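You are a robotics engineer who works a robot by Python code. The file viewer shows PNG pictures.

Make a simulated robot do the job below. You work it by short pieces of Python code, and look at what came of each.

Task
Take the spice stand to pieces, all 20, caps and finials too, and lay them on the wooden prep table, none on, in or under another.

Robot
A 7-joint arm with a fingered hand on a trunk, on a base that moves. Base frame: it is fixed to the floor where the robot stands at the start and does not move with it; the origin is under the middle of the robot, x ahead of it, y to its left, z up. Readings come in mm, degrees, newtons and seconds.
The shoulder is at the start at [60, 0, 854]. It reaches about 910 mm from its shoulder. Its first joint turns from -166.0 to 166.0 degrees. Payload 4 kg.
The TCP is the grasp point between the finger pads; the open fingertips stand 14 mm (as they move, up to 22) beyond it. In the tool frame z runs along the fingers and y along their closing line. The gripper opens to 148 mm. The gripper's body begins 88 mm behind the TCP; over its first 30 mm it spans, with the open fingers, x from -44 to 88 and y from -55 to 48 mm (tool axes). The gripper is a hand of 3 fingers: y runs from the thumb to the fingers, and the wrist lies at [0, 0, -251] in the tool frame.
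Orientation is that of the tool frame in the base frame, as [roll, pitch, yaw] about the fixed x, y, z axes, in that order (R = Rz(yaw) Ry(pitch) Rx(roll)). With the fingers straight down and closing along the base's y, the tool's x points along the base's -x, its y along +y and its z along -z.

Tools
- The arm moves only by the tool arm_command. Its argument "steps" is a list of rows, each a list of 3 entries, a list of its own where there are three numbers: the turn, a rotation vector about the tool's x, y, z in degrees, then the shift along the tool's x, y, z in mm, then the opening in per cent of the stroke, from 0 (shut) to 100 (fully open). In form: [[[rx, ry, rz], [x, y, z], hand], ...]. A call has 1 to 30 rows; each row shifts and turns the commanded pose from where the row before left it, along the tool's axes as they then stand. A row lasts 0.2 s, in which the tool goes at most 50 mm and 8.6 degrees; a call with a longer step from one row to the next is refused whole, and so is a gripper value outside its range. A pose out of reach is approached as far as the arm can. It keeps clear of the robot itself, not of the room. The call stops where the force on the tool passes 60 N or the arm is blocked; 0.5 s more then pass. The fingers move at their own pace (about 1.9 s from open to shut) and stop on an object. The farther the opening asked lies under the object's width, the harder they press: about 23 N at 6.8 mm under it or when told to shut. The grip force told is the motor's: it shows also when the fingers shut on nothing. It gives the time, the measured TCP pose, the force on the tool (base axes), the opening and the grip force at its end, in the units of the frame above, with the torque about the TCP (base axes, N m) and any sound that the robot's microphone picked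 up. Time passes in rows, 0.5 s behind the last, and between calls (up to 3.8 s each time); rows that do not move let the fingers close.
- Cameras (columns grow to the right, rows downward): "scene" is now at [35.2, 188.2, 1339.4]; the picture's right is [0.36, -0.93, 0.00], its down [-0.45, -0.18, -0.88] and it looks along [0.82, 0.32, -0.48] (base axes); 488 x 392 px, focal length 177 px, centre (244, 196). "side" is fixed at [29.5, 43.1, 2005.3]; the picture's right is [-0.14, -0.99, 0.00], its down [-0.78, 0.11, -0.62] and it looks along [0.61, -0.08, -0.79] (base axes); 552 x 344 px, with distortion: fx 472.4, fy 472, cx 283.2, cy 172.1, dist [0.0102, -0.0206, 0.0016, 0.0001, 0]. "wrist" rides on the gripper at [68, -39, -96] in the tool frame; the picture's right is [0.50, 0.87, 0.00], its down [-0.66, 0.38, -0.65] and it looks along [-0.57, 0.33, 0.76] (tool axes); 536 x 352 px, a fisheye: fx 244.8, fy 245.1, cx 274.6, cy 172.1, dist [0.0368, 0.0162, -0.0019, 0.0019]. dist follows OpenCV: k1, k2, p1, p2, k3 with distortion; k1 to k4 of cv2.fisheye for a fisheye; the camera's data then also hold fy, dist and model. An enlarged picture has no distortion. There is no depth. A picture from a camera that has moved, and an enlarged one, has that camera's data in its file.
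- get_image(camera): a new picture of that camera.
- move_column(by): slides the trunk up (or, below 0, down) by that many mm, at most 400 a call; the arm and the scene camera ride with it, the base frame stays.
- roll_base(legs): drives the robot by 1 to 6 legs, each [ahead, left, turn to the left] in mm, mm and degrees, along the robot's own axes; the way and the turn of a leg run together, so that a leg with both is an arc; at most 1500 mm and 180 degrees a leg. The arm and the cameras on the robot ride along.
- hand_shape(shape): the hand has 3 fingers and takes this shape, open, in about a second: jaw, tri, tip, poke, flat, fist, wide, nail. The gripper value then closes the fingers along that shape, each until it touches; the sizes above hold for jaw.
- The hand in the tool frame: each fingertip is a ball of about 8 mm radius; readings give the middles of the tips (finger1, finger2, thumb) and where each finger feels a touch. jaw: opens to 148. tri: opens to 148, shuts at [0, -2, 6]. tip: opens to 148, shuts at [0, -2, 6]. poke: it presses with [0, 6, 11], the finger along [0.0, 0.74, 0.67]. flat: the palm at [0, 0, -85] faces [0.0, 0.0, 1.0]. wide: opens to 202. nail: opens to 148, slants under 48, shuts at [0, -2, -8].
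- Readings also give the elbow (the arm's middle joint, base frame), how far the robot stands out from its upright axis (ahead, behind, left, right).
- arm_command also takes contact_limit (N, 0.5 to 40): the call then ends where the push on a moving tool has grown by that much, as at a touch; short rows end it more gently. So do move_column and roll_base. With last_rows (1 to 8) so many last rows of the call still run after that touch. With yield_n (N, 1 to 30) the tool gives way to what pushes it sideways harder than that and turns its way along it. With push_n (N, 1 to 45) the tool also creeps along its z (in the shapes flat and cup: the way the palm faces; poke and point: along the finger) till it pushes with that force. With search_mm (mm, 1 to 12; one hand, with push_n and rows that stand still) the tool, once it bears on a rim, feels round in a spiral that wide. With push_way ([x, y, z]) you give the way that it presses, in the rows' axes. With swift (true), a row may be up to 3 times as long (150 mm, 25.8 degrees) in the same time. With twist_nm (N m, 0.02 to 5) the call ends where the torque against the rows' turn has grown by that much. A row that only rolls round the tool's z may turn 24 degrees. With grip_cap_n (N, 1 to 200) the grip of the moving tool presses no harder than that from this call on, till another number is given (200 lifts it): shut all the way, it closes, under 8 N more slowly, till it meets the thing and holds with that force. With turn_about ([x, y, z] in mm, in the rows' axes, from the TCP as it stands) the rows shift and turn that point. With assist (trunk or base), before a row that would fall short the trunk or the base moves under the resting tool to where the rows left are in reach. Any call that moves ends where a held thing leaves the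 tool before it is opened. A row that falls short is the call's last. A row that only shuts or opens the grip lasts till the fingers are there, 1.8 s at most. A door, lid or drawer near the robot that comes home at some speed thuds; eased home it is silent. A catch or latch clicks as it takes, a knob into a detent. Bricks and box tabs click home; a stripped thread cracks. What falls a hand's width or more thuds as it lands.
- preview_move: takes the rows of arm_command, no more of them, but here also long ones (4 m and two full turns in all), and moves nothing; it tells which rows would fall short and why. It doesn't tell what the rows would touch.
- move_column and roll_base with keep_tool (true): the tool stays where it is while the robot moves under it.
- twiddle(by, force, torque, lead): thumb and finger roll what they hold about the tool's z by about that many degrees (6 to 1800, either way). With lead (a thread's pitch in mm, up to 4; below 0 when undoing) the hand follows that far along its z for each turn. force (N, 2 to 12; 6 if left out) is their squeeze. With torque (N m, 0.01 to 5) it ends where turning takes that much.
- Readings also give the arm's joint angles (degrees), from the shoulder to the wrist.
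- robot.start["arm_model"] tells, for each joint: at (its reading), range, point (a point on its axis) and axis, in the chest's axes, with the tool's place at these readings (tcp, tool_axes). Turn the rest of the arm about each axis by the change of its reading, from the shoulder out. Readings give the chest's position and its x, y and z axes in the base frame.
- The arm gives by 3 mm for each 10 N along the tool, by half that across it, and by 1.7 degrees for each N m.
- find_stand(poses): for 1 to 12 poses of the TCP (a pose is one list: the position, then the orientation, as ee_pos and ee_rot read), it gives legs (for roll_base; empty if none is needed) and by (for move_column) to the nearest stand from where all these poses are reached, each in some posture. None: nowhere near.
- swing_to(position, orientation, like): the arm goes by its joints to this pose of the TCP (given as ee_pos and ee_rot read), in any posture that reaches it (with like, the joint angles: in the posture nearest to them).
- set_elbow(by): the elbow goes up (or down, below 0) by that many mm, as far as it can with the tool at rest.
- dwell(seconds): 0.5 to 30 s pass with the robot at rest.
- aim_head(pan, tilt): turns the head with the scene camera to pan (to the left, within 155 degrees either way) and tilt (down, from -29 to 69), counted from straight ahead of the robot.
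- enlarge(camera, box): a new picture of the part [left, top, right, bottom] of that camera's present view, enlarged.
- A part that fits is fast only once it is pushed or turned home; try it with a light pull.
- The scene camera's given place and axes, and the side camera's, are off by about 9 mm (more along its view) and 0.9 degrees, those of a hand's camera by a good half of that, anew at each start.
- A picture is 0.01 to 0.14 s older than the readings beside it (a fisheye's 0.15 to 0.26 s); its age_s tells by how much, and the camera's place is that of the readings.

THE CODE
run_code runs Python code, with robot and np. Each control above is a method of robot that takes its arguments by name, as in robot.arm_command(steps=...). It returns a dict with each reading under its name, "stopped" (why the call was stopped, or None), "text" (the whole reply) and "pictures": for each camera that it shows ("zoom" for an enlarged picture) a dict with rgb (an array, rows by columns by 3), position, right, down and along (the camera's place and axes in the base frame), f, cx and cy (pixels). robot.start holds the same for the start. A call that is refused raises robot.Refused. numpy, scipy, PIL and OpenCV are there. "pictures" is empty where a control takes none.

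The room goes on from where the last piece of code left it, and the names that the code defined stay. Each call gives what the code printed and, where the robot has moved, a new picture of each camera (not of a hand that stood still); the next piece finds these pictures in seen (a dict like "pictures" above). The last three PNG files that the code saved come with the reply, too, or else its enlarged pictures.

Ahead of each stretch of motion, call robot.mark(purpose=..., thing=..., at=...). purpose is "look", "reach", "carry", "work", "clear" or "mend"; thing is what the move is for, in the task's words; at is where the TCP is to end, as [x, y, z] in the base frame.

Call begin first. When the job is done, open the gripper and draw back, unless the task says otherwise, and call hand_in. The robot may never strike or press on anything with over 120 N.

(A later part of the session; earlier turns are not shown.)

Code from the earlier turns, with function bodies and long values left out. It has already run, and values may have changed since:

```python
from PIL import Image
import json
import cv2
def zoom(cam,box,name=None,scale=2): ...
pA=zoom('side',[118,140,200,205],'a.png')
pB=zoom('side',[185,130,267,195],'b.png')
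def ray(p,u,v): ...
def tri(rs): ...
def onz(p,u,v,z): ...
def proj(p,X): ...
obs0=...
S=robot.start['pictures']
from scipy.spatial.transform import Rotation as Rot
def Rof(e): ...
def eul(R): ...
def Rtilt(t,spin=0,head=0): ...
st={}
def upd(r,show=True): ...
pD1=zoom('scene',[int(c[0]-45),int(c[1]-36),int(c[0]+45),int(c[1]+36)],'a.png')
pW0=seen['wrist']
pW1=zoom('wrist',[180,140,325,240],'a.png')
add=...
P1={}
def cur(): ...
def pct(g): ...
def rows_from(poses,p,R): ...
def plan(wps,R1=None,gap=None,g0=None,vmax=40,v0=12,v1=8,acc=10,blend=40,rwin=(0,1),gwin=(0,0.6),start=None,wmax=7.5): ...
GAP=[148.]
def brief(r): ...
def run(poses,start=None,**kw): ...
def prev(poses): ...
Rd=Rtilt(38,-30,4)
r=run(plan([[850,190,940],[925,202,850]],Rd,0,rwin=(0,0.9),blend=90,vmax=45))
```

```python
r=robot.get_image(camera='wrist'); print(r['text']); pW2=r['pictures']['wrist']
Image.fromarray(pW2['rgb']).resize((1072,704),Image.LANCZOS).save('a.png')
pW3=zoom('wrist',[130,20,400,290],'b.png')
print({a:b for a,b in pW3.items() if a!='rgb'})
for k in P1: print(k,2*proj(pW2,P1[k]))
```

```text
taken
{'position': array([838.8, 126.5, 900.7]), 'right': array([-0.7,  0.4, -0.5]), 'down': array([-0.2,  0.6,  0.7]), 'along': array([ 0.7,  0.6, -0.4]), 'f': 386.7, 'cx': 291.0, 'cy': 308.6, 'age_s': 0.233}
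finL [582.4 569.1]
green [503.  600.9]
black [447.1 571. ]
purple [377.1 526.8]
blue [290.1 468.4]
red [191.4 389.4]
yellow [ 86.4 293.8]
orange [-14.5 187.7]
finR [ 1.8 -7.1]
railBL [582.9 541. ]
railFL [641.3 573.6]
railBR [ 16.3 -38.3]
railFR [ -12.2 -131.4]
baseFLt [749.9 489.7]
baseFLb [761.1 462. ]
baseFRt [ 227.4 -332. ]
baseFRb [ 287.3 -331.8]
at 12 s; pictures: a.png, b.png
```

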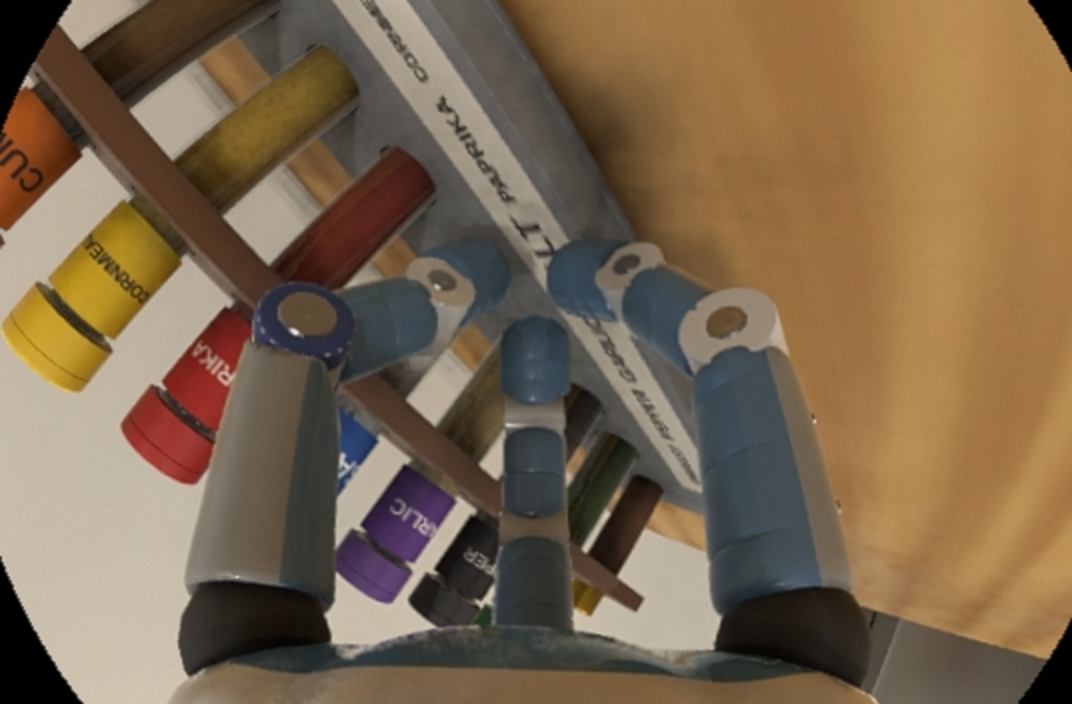

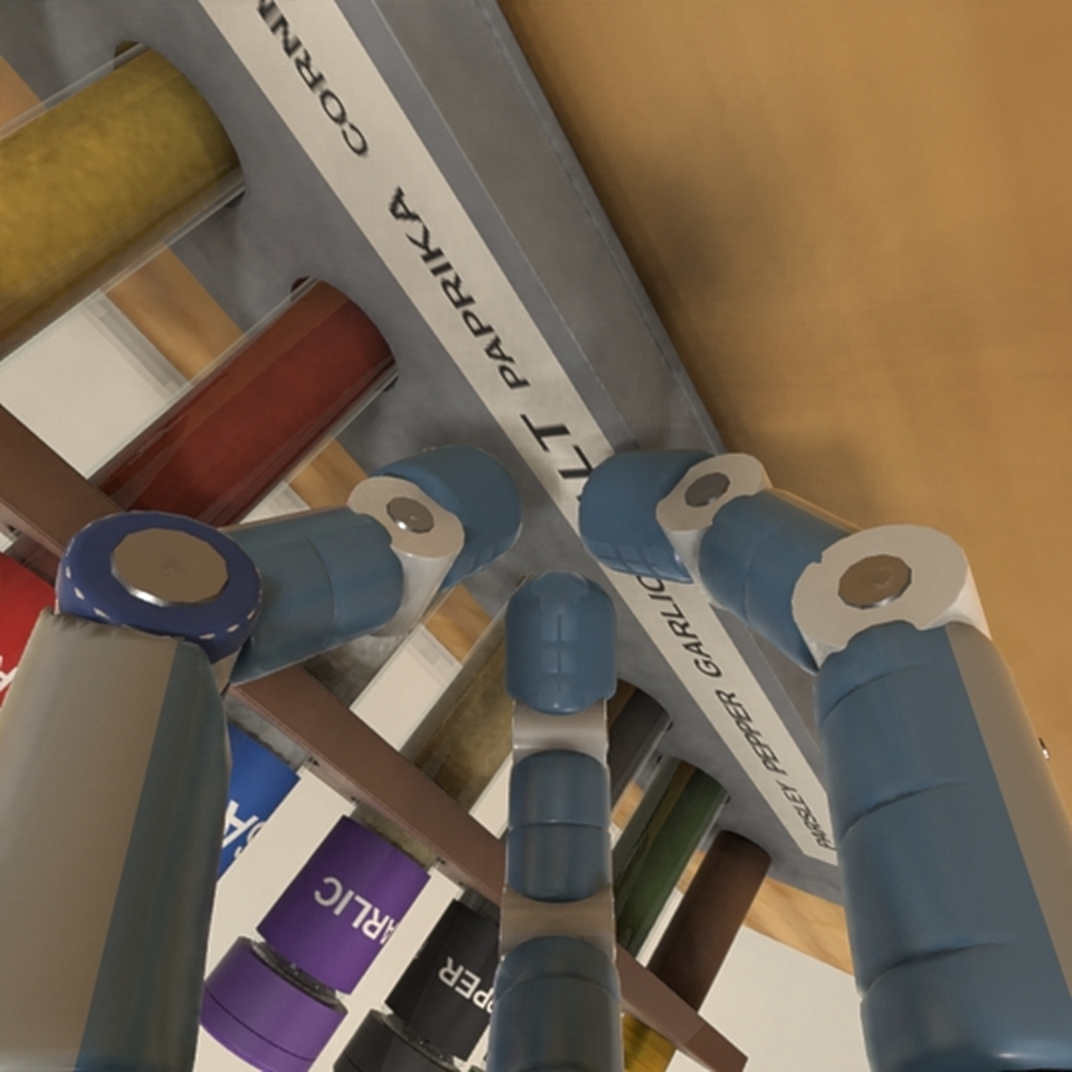

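```python
add2={'yellow':(41,358),'red':(159,456),'purple':(365,581),'railFL':(637,611),'finL':(584,613)}
for k,(u,v) in add2.items():
    w=[o for o in add[k] if o[0] is pW1][0]
    print(k,tri([ray(pW2,u/2,v/2),ray(pW1,w[1]/2,w[2]/2)]),tri([ray(pW2,u/2,v/2)]+[ray(p,a/2,b/2) for p,a,b in obs0[k]]))
# finger tips as a check of the wrist camera
p,R=cur()
for t in ([7,4,6],[-7,4,6],[0,-8,6]): print(t,2*proj(pW2,p+R@np.array(t)),2*proj(pW3,p+R@np.array(t)))
print(p, R.T@(pW2['position']-p))
pW00=S['wrist']
for t in S and robot.start['fingertips']:
    print(t,proj(pW00,np.array(robot.start['ee_pos'])+Rof(robot.start['ee_rot'])@np.array(t)))
```

```text
yellow (array([992.5, 120.9, 939. ]), [2.7, 2.7]) (array([989. , 120.8, 935.8]), [4.0, 5.3, 5.5])
red (array([987.1, 162.8, 939.1]), [2.5, 2.5]) (array([985. , 163.1, 936.2]), [3.1, 5.3, 5.6])
purple (array([979.6, 246.5, 938.2]), [1.5, 1.5]) (array([979.4, 248.3, 935.2]), [2.8, 4.4, 6.1])
railFL (array([946. , 392.8, 888.6]), [0.9, 0.9]) (array([946.4, 398.9, 883.7]), [5.8, 4.2, 7.6])
finL (array([966. , 373.1, 905.3]), [1.5, 1.5]) (array([967. , 379.1, 901. ]), [3.7, 5.2, 7.4])
[7, 4, 6] [578.6 310.4] [628.5 563.8]
[-7, 4, 6] [551.3 346.1] [585.4 620.1]
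[0, -8, 6] [524.5 310.6] [543.  564.1]
[922.7 202.2 850.5] [ 68.8 -39.8 -94.7]
[70.9, 41.1, 6.4] [421.6  95. ]
[-71.2, 40.9, 6.3] [274.2 245.2]
[-0.5, -81.1, 6.0] [128.6  96.3]
at 12 s; pictures: none, as the robot has not moved
```

```python
from PIL import ImageDraw
def crop(p,c,h=40,s=6):
    im=Image.fromarray(p['rgb']).crop((int(c[0]-h),int(c[1]-h),int(c[0]+h),int(c[1]+h))).resize((2*h*s,2*h*s),Image.BICUBIC); return im
W=Image.new('RGB',(3*480,480))
for i,c in enumerate([(415,92),(268,245),(120,92)]): W.paste(crop(pW0,c),(i*480,0))
W.save('a.png')
r=robot.get_image(camera='wrist'); pW4=r['pictures']['wrist']; print(r.keys())
pW5=zoom('wrist',[200,90,340,230],'b.png'); print({a:b for a,b in pW5.items() if a!='rgb'})
```

```text
dict_keys(['stopped', 'text', 'taken', 'pictures'])
{'position': array([838.8, 126.5, 900.7]), 'right': array([-0.7,  0.4, -0.5]), 'down': array([-0.2,  0.6,  0.7]), 'along': array([ 0.7,  0.6, -0.4]), 'f': 882.6, 'cx': 286.4, 'cy': 316.2, 'age_s': 0.233}
at 12 s; pictures: a.png, b.png
```

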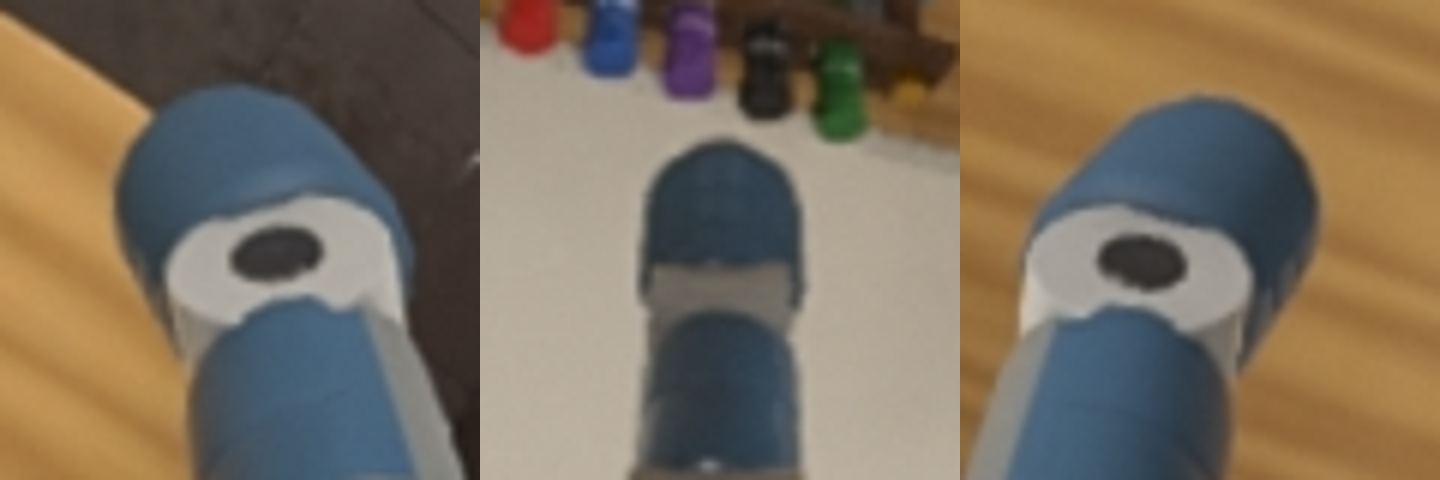

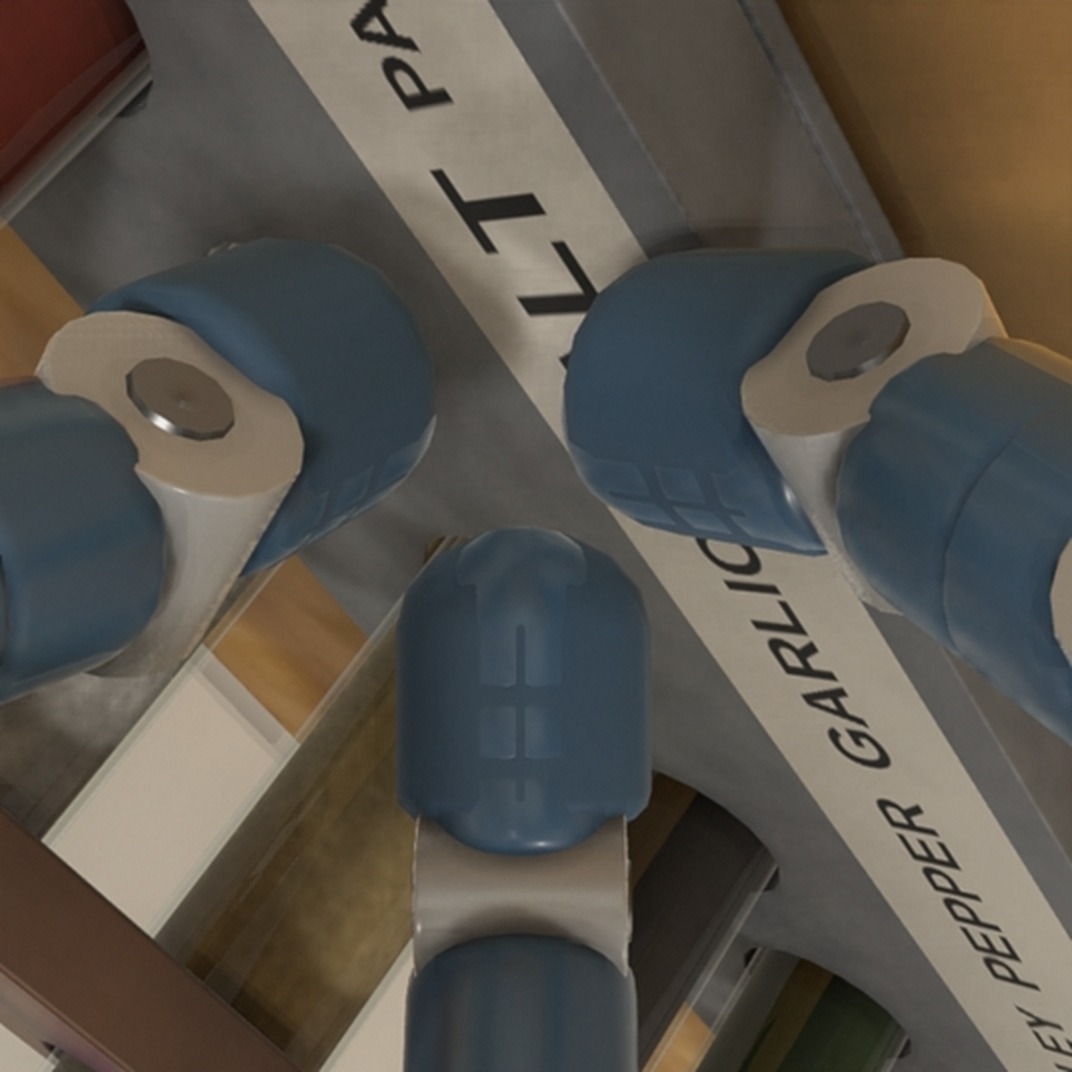

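```python
from scipy.optimize import least_squares
def camname(p):
    if abs(p['position'][2]-2005.3)<0.2: return 'side'
    return p.get('cam') or ('scene' if abs(p['right'][2])<0.003 and p['position'][0]<250 and p['position'][2]>1300 else 'wrist')
CAL={'side':np.zeros(6),'scene':np.zeros(6),'wrist':np.zeros(6)}
def fix(p,c=None):
    c=CAL[camname(p)] if c is None else c
    M=np.array([p['right'],p['down'],p['along']],float).T
    M2=M@Rot.from_rotvec(c[3:],degrees=True).as_matrix()
    q=dict(p); q['position']=p['position']+M@c[:3]; q['right'],q['down'],q['along']=M2.T; q['cam']=camname(p)
    return q
OBS={k:[(p,u/2,v/2) for p,u,v in obs0[k]+add[k]] for k in obs0}
for k,(u,v) in add2.items(): OBS[k].append((pW2,u/2,v/2))
OBS['T']=[(pW1,553/2,437/2),(pW5,500/2,207/2)]
OBS['P']=[(pW1,528/2,427/2),(pW5,415/2,85/2)]
p00=np.array([526.4,25.6,1302.8]);R00=Rof([180,0,179.7])
KNOWN=[(pW0,p00+R00@np.array(t),uv) for t,uv in zip([[70.9,41.1,6.4],[-71.2,40.9,6.3],[-0.5,-81.1,6.0]],[(412,84.5),(268.3,240.3),(122,85.8)])]
def BA(OBS,KNOWN,sig={'side':(9,.9),'scene':(9,.9),'wrist':(5,.5)},verbose=True):
    keys=[k for k in OBS if len(OBS[k])>1]
    X0=np.array([tri([ray(fix(p),u,v) for p,u,v in OBS[k]])[0] for k in keys])
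    cams=list(CAL)
    def res(x):
        C={c:x[6*i:6*i+6] for i,c in enumerate(cams)}; X=x[18:].reshape(-1,3); out=[]; cache={}
        def fx(p):
            if id(p) not in cache: cache[id(p)]=fix(p,C[camname(p)])
            return cache[id(p)]
        for k,P in zip(keys,X):
            for p,u,v in OBS[k]:
                q=fx(p); o,d=ray(q,u,v); e=np.cross(P-o,d); dist=np.linalg.norm(P-o)
                out+=list(e/(0.7+0.001*dist))
        for p,P,(u,v) in KNOWN:
            o,d=ray(fx(p),u,v); out+=list(np.cross(P-o,d)/1.0)
        for c in cams: out+=list(C[c][:3]/sig[c][0])+list(C[c][3:]/sig[c][1])
        return np.array(out)
    s=least_squares(res,np.r_[np.concatenate([CAL[c] for c in cams]),X0.ravel()],loss='soft_l1',max_nfev=30)
    for i,c in enumerate(cams): CAL[c]=s.x[6*i:6*i+6]; print(c,np.round(CAL[c],2).tolist())
    out={}
    for k,P in zip(keys,s.x[18:].reshape(-1,3)):
        out[k]=P
        if verbose: print(k,P,[round(float(np.linalg.norm(np.cross(P-ray(fix(p),u,v)[0],ray(fix(p),u,v)[1]))),1) for p,u,v in OBS[k]])
    return out
P2=BA(OBS,KNOWN)
```

```text
side [-1.99, 1.03, -1.42, 0.03, -0.38, -0.14]
scene [-1.32, -1.78, 14.0, 0.45, 0.1, -0.36]
wrist [2.83, 4.92, -0.21, 0.11, 0.61, 0.05]
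finL [965.3 386.5 905.7] [1.2, 0.2, 0.4, 1.6, 1.2]
green [971.8 342.  940.1] [0.3, 0.7, 0.4, 0.6]
black [974.9 299.2 940.7] [0.4, 0.6, 0.2, 0.7]
purple [979.4 256.6 939.8] [0.2, 0.6, 0.6, 0.5, 0.1]
blue [982.7 213.8 940.6] [0.2, 0.5, 0.3, 0.5]
red [985.9 171.3 940.8] [0.6, 0.4, 0.3, 0.6, 0.0]
yellow [989.8 128.8 940.6] [0.4, 0.4, 0.4, 0.3, 0.1]
orange [993.5  85.9 940.5] [0.3, 0.6, 0.6, 0.3]
finR [999.   41.1 903.6] [0.3, 0.3, 0.6, 0.2]
railBL [990.5 410.1 888.5] [0.1, 0.4, 0.4]
railFL [944.4 405.9 888.8] [1.6, 0.5, 1.1, 0.6, 1.0]
railBR [1021.5   22.5  891.7] [0.7, 0.9, 0.4, 0.4]
railFR [976.7  18.6 890.5] [0.9, 0.6, 0.5, 0.6]
baseFLt [904.2 407.  819.7] [0.5, 0.5, 0.4, 0.1]
baseFLb [904.7 407.8 800.6] [0.7, 1.8, 0.4, 1.9]
baseFRt [937.5  10.5 821.6] [0.2, 0.8, 1.2, 0.5]
baseFRb [938.3  10.6 802.4] [0.3, 1.0, 0.4, 0.8]
T [942.7 195.7 822.1] [0.2, 0.1]
P [940.9 182.2 824.5] [0.4, 0.1]
at 12 s; pictures: none, as the robot has not moved
```

```python
robot.mark(purpose='reach',thing='spice stand base',at=[944,210,837])
r=run(plan([[943,210,846],[944,210,828]],Rd,0,blend=8,vmax=5,v0=5,v1=3,rwin=(0,0.5)),contact_limit=5)
print(r['text'])
```

```text
t 13.7 pos [944.3, 211.1, 839.0] rot [-158.7, 32.4, -140.0] F [0.3, 0.8, 2.2] M [-0.04, 0.0, -0.01] gap 0.2 grip 22.8 stop stopped in row 8: the force on the tool changed by as much as was asked; the commanded pose now lies on the row's line, as far along as the tool got
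    joints allow a turn about the tool's z of: [340.0, -100.0] | stopped in row 8: the force on the tool changed by as much as was asked; the commanded pose now lies on the row's line, as far along as the tool got
time: 13.7
ee_pos: [944.3, 211.1, 839.0]
ee_rot: [-158.7, 32.4, -140.0]
wrist_force: [0.3, 0.8, 2.2]
moment: [-0.04, 0.0, -0.01]
finger_gap: 0.2
gripper_force: 22.8
shape: jaw
fingertips: [[3.8, 3.6, 5.6], [-6.8, 2.0, 5.9], [-0.5, -6.0, 4.5]]
joint angles: [-13.8, 58.6, -15.6, 70.1, 35.5, 16.6, -144.8]
elbow: [508.7, 215.1, 1198.2]
joints allow a turn about the tool's z of: [340.0, -100.0]
trunk travel left (down, up): [-489.0, 101.0]
robot x, y, heading: [153.7, 150.7, -0.1]
stands out: [813.0, 338.0, 323.0, 312.0]
chest position: [150.3, 149.6, 1053.2]
chest axes: [[1.0, -0.0034, 0.0], [0.0034, 1.0, -0.0001], [0.0, 0.0001, 1.0]]
head pan, tilt: [-11.9, 48.0]
stopped in row 8: the force on the tool changed by as much as was asked; the commanded pose now lies on the row's line, as far along as the tool got
at 14 s; pictures: scene, wrist, side
```

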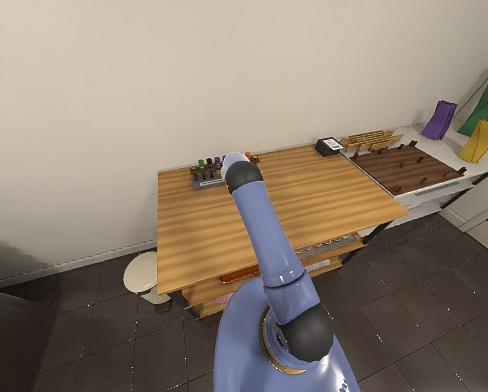

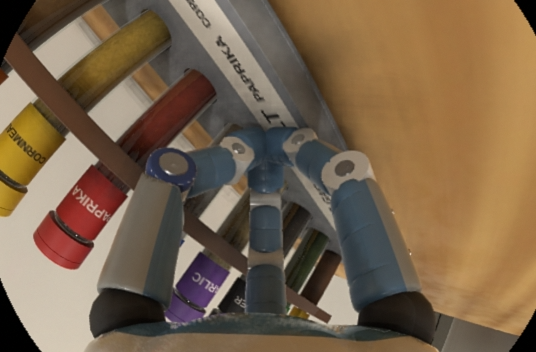

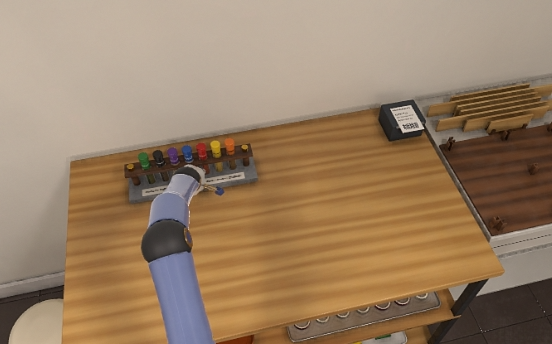

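```python
pre=seen['wrist']
nrm=np.array([-0.996,-0.085,0])
robot.mark(purpose='work',thing='spice stand base',at=[700,190,837])
p,R=cur()
dn=[float(a) for a in R.T@np.array([0,0,-1.])]
def srow(d,g=0): return [[0,0,0],[float(a) for a in R.T@np.array(d)],g]
rows=[srow([0,0,0])]*4+[srow(nrm*3)]*5
r=upd(robot.arm_command(steps=rows,push_n=20,push_way=dn))
```

```text
time: 15.8
ee_pos: [932.5, 209.6, 835.3]
ee_rot: [-158.0, 33.0, -139.7]
wrist_force: [7.9, 0.9, 20.1]
moment: [-0.03, -0.07, -0.04]
finger_gap: 0.2
gripper_force: 23.0
shape: jaw
fingertips: [[1.8, 0.8, 4.9], [-7.8, -0.5, 6.9], [0.2, -8.0, 6.1]]
joint angles: [-12.4, 56.5, -12.2, 74.9, 35.2, 12.0, -146.9]
elbow: [502.3, 207.4, 1208.1]
joints allow a turn about the tool's z of: [340.0, -100.0]
trunk travel left (down, up): [-489.0, 101.0]
robot x, y, heading: [153.7, 150.7, -0.1]
stands out: [803.0, 338.0, 323.0, 312.0]
chest position: [148.7, 150.1, 1054.7]
chest axes: [[1.0, -0.0033, 0.001], [0.0033, 1.0, 0.0], [-0.001, 0.0, 1.0]]
head pan, tilt: [-11.9, 48.0]
at 16 s; pictures: scene, wrist, side
```

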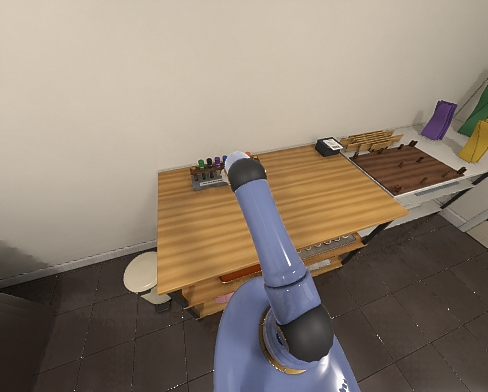

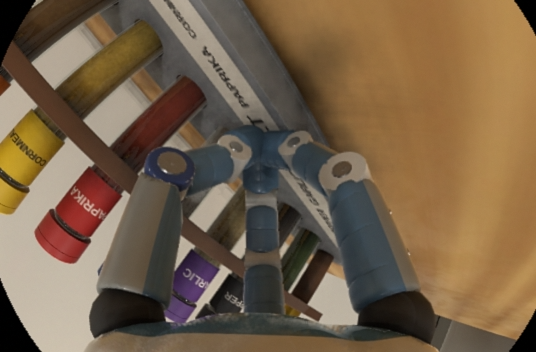

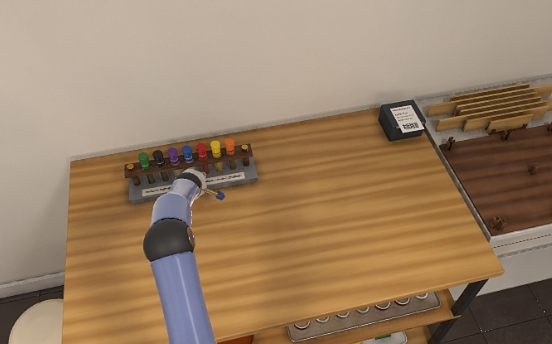

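```python
qA=zoom('side',[118,140,200,205],'a.png'); qB=zoom('side',[185,130,267,195],'b.png')
def shift(p,q,box):
    x0,y0,x1,y1=box
    a=cv2.cvtColor(p['rgb'],cv2.COLOR_RGB2GRAY).astype(np.float32); b=cv2.cvtColor(q['rgb'],cv2.COLOR_RGB2GRAY).astype(np.float32)
    m=cv2.matchTemplate(b,a[y0:y1,x0:x1],cv2.TM_CCOEFF_NORMED); _,mx,_,l=cv2.minMaxLoc(m); return l[0]-x0,l[1]-y0,round(mx,2)
print(shift(pA,qA,(85,110,170,200)),shift(pB,qB,(340,60,430,150)))
```

```text
(0, 0, 1.0) (0, 0, 0.99)
at 16 s; pictures: a.png, b.png
```

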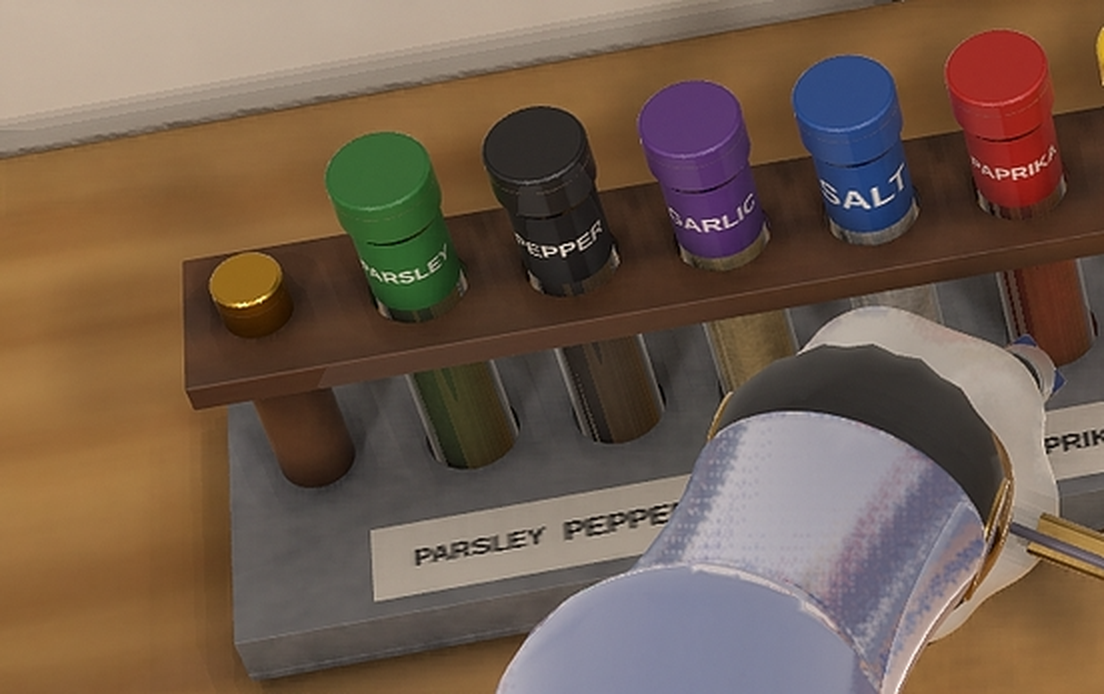

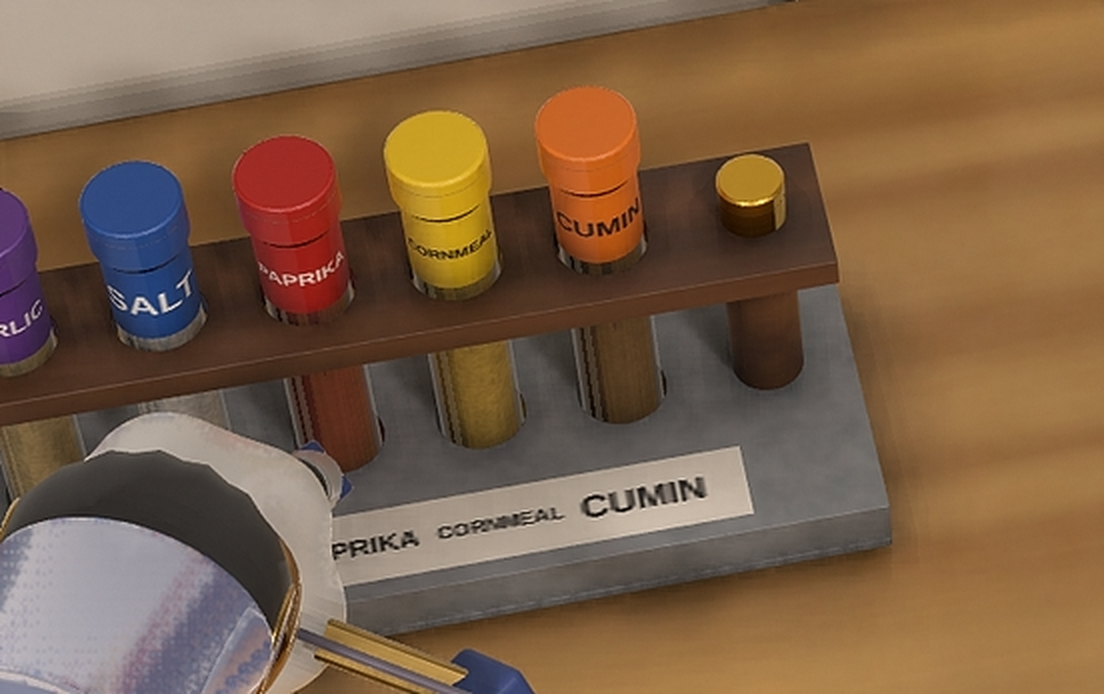

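```python
r=upd(robot.dwell(seconds=0.5),False); brief(r)
def intool(p,pose,u,v):
    o,d=ray(fix(p),u,v); P,R=pose; return R.T@(o-P),R.T@d
def joint(p,pose,u,v,half,ang=30):
    o,d=intool(p,pose,u,v); a=np.radians(ang); e=np.array([np.cos(a),np.sin(a),0]); n=np.array([np.sin(a),-np.cos(a),0])
    if o@n<0: n=-n
    X=o+d*(half-o@n)/(d@n); return np.array([X@e,X[2]])
poseW2=(np.array([922.7,202.2,850.5]),Rof([-158.8,32.2,-139.4]))
print('gap14 tip',joint(pW3,poseW2,630/2,501/2,0),'dip',joint(pW3,poseW2,707/2,490/2,8),'pip',joint(pW3,poseW2,873/2,579/2,10),'base',joint(pW2,poseW2,790/2,640/2,0))
pose0=(p00,R00)
print('open tip',joint(pW0,pose0,412,84.5,0),'dip',joint(pW0,pose0,421,94,8),'pip',joint(pW0,pose0,436,150,10),'base',joint(pW0,pose0,397,320,0))
for n,(u,v) in dict(BL=(71,162),BR=(410,110),FR=(504,271),Fm=(300,322),Lm=(63,340),box=(390,141)).items(): print(n,onz(fix(S['side']),u,v,801))
for n,(u,v) in dict(BL=(242,186),FL=(193,262),Fm=(487,333)).items(): print(n,onz(fix(S['scene']),u,v,801))
print('base BL',onz(fix(pD1),101/2,494/2,821),'BR',onz(fix(pW1),108/2,430/2,821))
```

```text
t 16.3 pos [932.5, 209.5, 835.2] rot [-158.0, 33.0, -139.7] F [8.4, 2.3, 19.0] M [0.03, -0.07, -0.02] gap 0.2 grip 23.0 stop None
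    mean force: [7.66, 1.0, 19.1]
gap14 tip [13.4 12.1] dip [28.1 -7.8] pip [ 42.2 -38.7] base [ 36.6 -84.9]
open tip [81.8  6.9] dip [ 75.9 -15.6] pip [ 64.  -48.1] base [ 37.3 -85.7]
BL [1100.7  614.   801. ]
BR [1185.3 -564.5  801. ]
FR [ 537.  -635.2  801. ]
Fm [469.2 -52.5 801. ]
Lm [503.6 549.9 801. ]
box [1049.2 -452.8  801. ]
BL [1099.8  618.9  801. ]
FL [411.3 538.5 801. ]
Fm [ 502.3 -316.1  801. ]
base BL [1002.8  415.6  821. ] BR [1039.5   19.1  821. ]
at 16 s; pictures: scene, wrist, side
```

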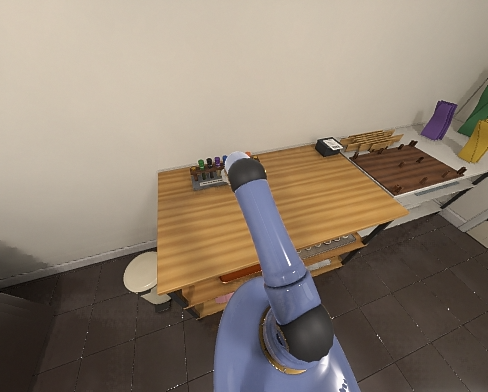

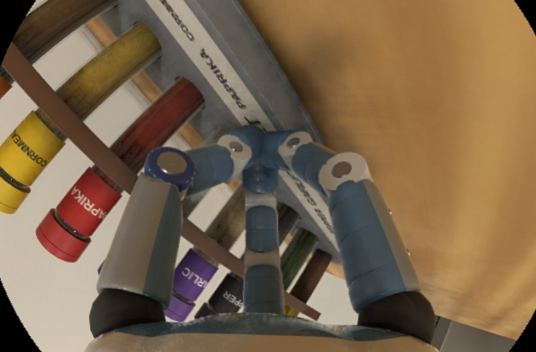

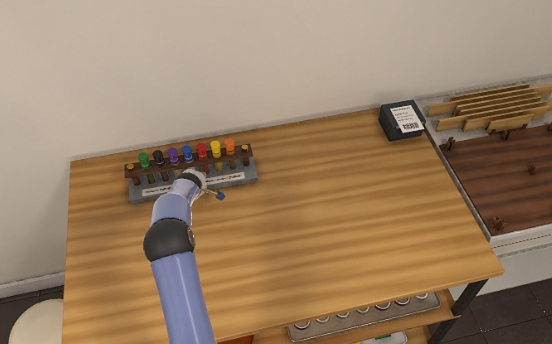

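```python
def hand_pts(gap):
    r=gap/2+8; f=(r-15)/67; pts=[]
    ch=np.array([[37,-85,11],[41+23*f,-42-6*f,11],[28+48*f,-12-4*f,9],[r,6,8]])
    for nm,a in (('f1',30),('f2',150),('th',270)):
        c,s=np.cos(np.radians(a)),np.sin(np.radians(a))
        for i in range(3):
            for t in np.linspace(0,1,7):
                q=ch[i]*(1-t)+ch[i+1]*t; pts.append((nm,np.array([q[0]*c,q[0]*s,q[1]]),q[2]))
    for a in np.arange(0,360,20):
        for rr in (0,20,40):
            for z in (-95,-125): pts.append(('palm',np.array([rr*np.cos(np.radians(a)),rr*np.sin(np.radians(a)),z]),10))
    pts.append(('cam',np.array([70,-40,-100.]),21))
    return pts
ZT=801.
class Stand:
    def __init__(s,c,az): s.set(c,az); s.off=set()
    def set(s,c,az):
        s.c=np.array([c[0],c[1],0.]); s.az=az; a=np.radians(az); s.ev=np.array([np.cos(a),np.sin(a),0]); s.eu=np.array([-np.sin(a),np.cos(a),0])
    def w(s,u,v,z): return s.c+u*s.eu+v*s.ev+np.array([0,0,z])
    def l(s,X): X=np.array(X,float)-s.c; return np.array([X@s.eu,X@s.ev,X[2]])
NAMES=['orange','yellow','red','blue','purple','black','green']; UU={n:(i-3)*42.75 for i,n in enumerate(NAMES)}; UU['R']=-173.4; UU['L']=173.4
SD=Stand((982.7,213.8),4.85)
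EXTRA={}
def dcyl(P,c,r,z0,z1):
    a=np.hypot(P[:,0]-c[0],P[:,1]-c[1])-r; b=np.maximum(z0-P[:,2],P[:,2]-z1)
    return np.where((a>0)|(b>0),np.hypot(np.maximum(a,0),np.maximum(b,0)),np.maximum(a,b))
def dbox(P,lo,hi):
    q=np.maximum(np.array(lo)-P,P-np.array(hi)); return np.linalg.norm(np.maximum(q,0),axis=1)+np.minimum(q.max(1),0)
def clear(poses,S_=None,top=4,skip=(),sub=3):
    S_=S_ or SD; best={}
    seq=[poses[0]]
    for a,b in zip(poses[:-1],poses[1:]):
        for t in np.arange(1,sub+1)/sub:
            seq.append((a[0]*(1-t)+b[0]*t,a[1]@Rot.from_rotvec(Rot.from_matrix(a[1].T@b[1]).as_rotvec()*t).as_matrix(),b[2]))
    for i,(p,R,g) in enumerate(seq):
        hp=hand_pts(g); W=np.array([q for _,q,_ in hp])@R.T+p; rad=np.array([x for *_,x in hp])
        L=np.c_[(W-S_.c)@S_.eu,(W-S_.c)@S_.ev,W[:,2]]
        D={'table':W[:,2]-ZT,'base':dbox(L,(-199,-58,ZT),(199,42,821)),'rail':dbox(L,(-194,-22.5,879),(194,22.5,890))}
        for n in NAMES: D['tube_'+n]=dcyl(L,(UU[n],0),13,810,930); D['cap_'+n]=dcyl(L,(UU[n],0),14.5,925,940.5)
        for n in 'RL': D['post_'+n]=dcyl(L,(UU[n],0),12,821,879); D['fin_'+n]=dcyl(L,(UU[n],0),10.5,890,904.5)
        for n,(c,r_,h) in EXTRA.items(): D['x_'+n]=dcyl(W,c,r_,ZT,ZT+h)
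        for k,d in D.items():
            if k in S_.off or k in skip: continue
            d=d-rad; j=d.argmin()
            if k not in best or d[j]<best[k][0]: best[k]=(round(float(d[j]),1),hp[j][0],round(i/sub,1))
    print('clear:',sorted(best.items(),key=lambda kv:kv[1][0])[:top])
Rh=Rtilt(38,30,4.85); ax=Rh[:,2]
Hf=SD.w(-163,-7.8,856.2)
print(Hf,[SD.l(Hf+Rh@np.array(t)) for t in ([48.5,28,6],[-48.5,28,6],[0,-56,6])])
clear([(Hf,Rh,96)],top=7)
p,R=cur()
P_=plan([p-70*R[:,2]+np.array([0,0,15]),Hf-125*ax,Hf-45*ax],Rh,96,blend=45,rwin=(0.1,0.75),gwin=(0.12,1),vmax=30,v0=6,v1=6,acc=6)
clear(P_[2:],top=5); prev(P_); prev(P_+[(Hf-20*ax,Rh,96),(Hf,Rh,96)])
```

```text
[988.7  50.7 856.2] [array([-114.5,  -26.2,  834.2]), array([-163.,   40.,  886.]), array([-211.5,  -26.2,  834.2])]
clear: [('rail', (3.6, 'f2', 0.0)), ('fin_R', (4.3, 'f2', 0.0)), ('base', (5.2, 'f1', 0.0)), ('tube_orange', (8.6, 'f1', 0.0)), ('cap_orange', (9.3, 'f2', 0.0)), ('tube_yellow', (18.1, 'f1', 0.0)), ('post_R', (19.9, 'f2', 0.0))]
clear: [('fin_R', (9.8, 'f2', 12.0)), ('cap_orange', (11.1, 'f2', 12.0)), ('rail', (13.5, 'f2', 0.0)), ('tube_orange', (13.6, 'f2', 12.0)), ('table', (22.0, 'f1', 0.0))]
15 every row is in reach
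fingertips at the last pose, as now bent (base frame): [[960.0, 50.0, 877.0], [968.0, 45.0, 881.0], [959.0, 41.0, 874.0]]
17 every row is in reach
fingertips at the last pose, as now bent (base frame): [[987.0, 52.0, 841.0], [995.0, 47.0, 845.0], [986.0, 43.0, 838.0]]
at 16 s; pictures: scene, wrist, side
```

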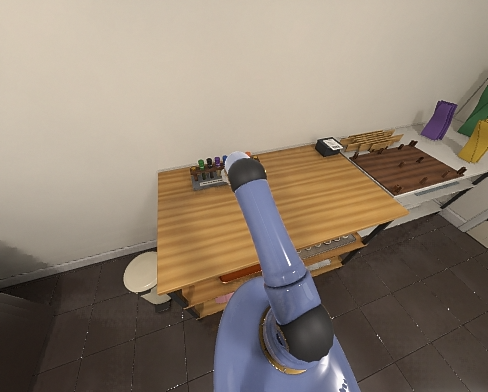

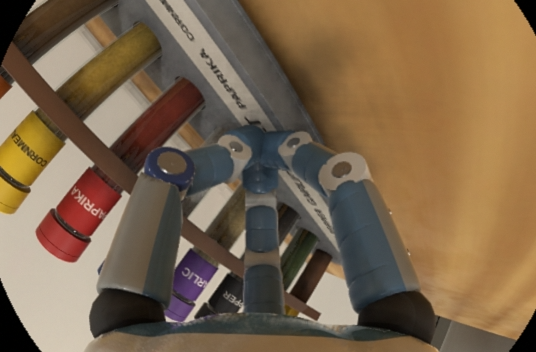

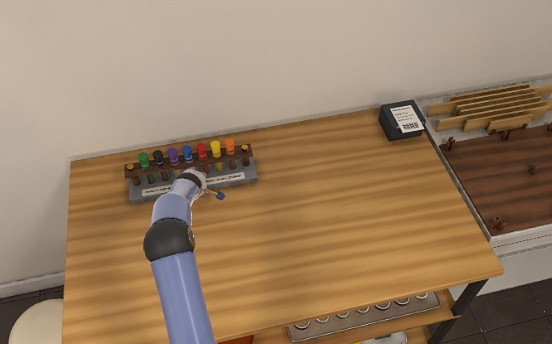

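```python
def cmdpos(Rc):
    r=robot.preview_move(steps=[[[0,0,0],[0,0,0],pct(GAP[0])]])
    import re
    l=[x for x in r['text'].split('\n') if x.startswith('fingertips at')][0]
    T=np.array(json.loads(l.split(': ')[1])); return T.mean(0)-Rc@np.array(st['fingertips']).mean(0)
pc=cmdpos(Rd); print(pc,st['ee_pos'])
CMD=[pc,Rd]
def go(wps,R1=None,gap=None,check=True,dry=False,skip=(),cmd=None,**kw):
    P_=plan(wps,R1,gap,start=(CMD[0],CMD[1]),**kw)
    if check: clear(P_[1:] if len(P_)>2 else P_,skip=skip)
    if dry: print(len(P_),robot.preview_move(steps=rows_from(P_,*CMD)[:30])['text'].split('\n')[0]); return P_
    return ex(P_,**(cmd or {}))
def ex(P_,**kw):
    r=run(P_,start=(CMD[0],CMD[1]),**kw)
    if r['stopped'] or 'push_n' in kw or 'yield_n' in kw:
        Rm=cur()[1]; Rc=min([CMD[1]]+[q[1] for q in P_],key=lambda Q:Rot.from_matrix(Q.T@Rm).magnitude())
        CMD[1]=Rc; CMD[0]=cmdpos(Rc)
    else: CMD[0],CMD[1]=P_[-1][0],P_[-1][1]
    print('    cmd',CMD[0],'meas-cmd',cur()[0]-CMD[0],np.round(Rot.from_matrix(cur()[1]@CMD[1].T).as_rotvec(degrees=True),1),'J',st['joint angles'])
    return r
robot.mark(purpose='reach',thing='spice stand rail',at=list(Hf-55*ax))
p,R=cur()
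r=go([p-70*R[:,2]+np.array([0,0,15]),Hf-130*ax,Hf-55*ax],Rh,96,blend=45,rwin=(0.12,0.75),gwin=(0.15,1),vmax=30,v0=8,v1=6,acc=6)
print(st['fingertips'])
```

```text
[928.6 208.8 825.5] [932.5, 209.5, 835.2]
clear: [('table', (7.4, 'f1', 0.3)), ('cap_orange', (11.6, 'f2', 13.0)), ('base', (13.5, 'f1', 0.0)), ('tube_orange', (13.9, 'f2', 13.0))]
t 19.8 pos [952.8, 47.2, 898.7] rot [158.7, 32.5, 148.2] F [0.4, -0.2, 0.0] M [0.02, -0.03, -0.02] gap 95.6 grip 0.0 stop None
    joints allow a turn about the tool's z of: [290.0, -120.0]
    cmd [955.   47.9 899.5] meas-cmd [-2.2 -0.7 -0.8] [-0.2 -0.2 -0.4] J [-0.4, 57.3, -22.3, 62.5, 51.3, 32.3, -107.7]
[[48.3, 28.2, 5.6], [-48.7, 28.0, 5.8], [-0.2, -56.1, 6.1]]
at 20 s; pictures: scene, wrist, side
```

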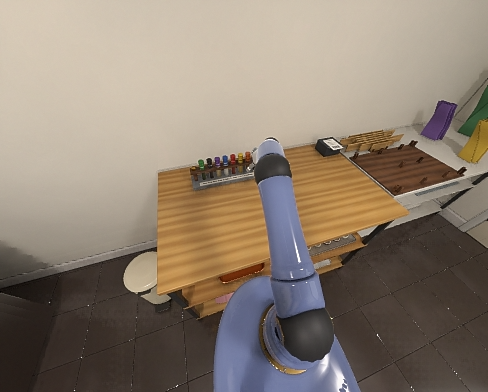

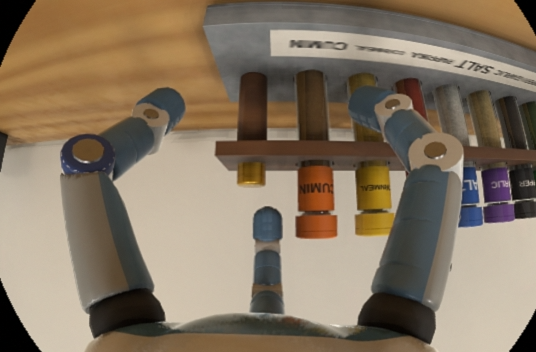

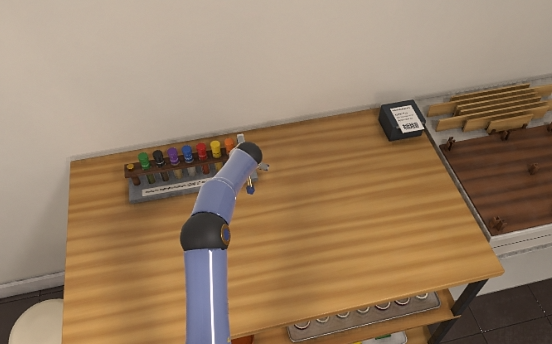

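```python
def overlay(p,name,S_=None,scale=2,extra=(),tips=True):
    S_=S_ or SD; q=fix(p)
    im=Image.fromarray(p['rgb']); im=im.resize((im.width*scale,im.height*scale),Image.LANCZOS); d=ImageDraw.Draw(im)
    def pt(X,col,r=1):
        if (np.array(X)-q['position'])@q['along']<=1: return
        u,v=proj(q,X)*scale; d.ellipse([u-r,v-r,u+r,v+r],fill=col)
    def circ(u,v,r,z,col):
        for a in np.linspace(0,2*np.pi,24,endpoint=False): pt(S_.w(u+r*np.cos(a),v+r*np.sin(a),z),col)
    def rect(u0,u1,v0,v1,z,col):
        for t in np.linspace(0,1,60): pt(S_.w(u0+(u1-u0)*t,v0,z),col); pt(S_.w(u0+(u1-u0)*t,v1,z),col)
        for t in np.linspace(0,1,12): pt(S_.w(u0,v0+(v1-v0)*t,z),col); pt(S_.w(u1,v0+(v1-v0)*t,z),col)
    for n in NAMES:
        if 'cap_'+n not in S_.off: circ(UU[n],0,14.5,940.5,'cyan')
    for n in 'RL':
        if 'fin_'+n not in S_.off: circ(UU[n],0,10.5,904.5,'cyan')
    if 'rail' not in S_.off: rect(-194,194,-22.5,22.5,890,'lime')
    rect(-199,199,-58,42,821,'magenta')
    if tips:
        P,R=cur()
        for t in st['fingertips']: pt(P+R@np.array(t),'red',3)
    for X in extra: pt(X,'white',3)
    im.save(name)
pW6=zoom('wrist',[190,0,420,250],'a.png'); pose6=cur(); tips6=st['fingertips']
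overlay(pW6,'b.png')
pW7=seen['wrist']; overlay(pW7,'c.png')
```

```text
at 20 s; pictures: a.png, b.png, c.png
```

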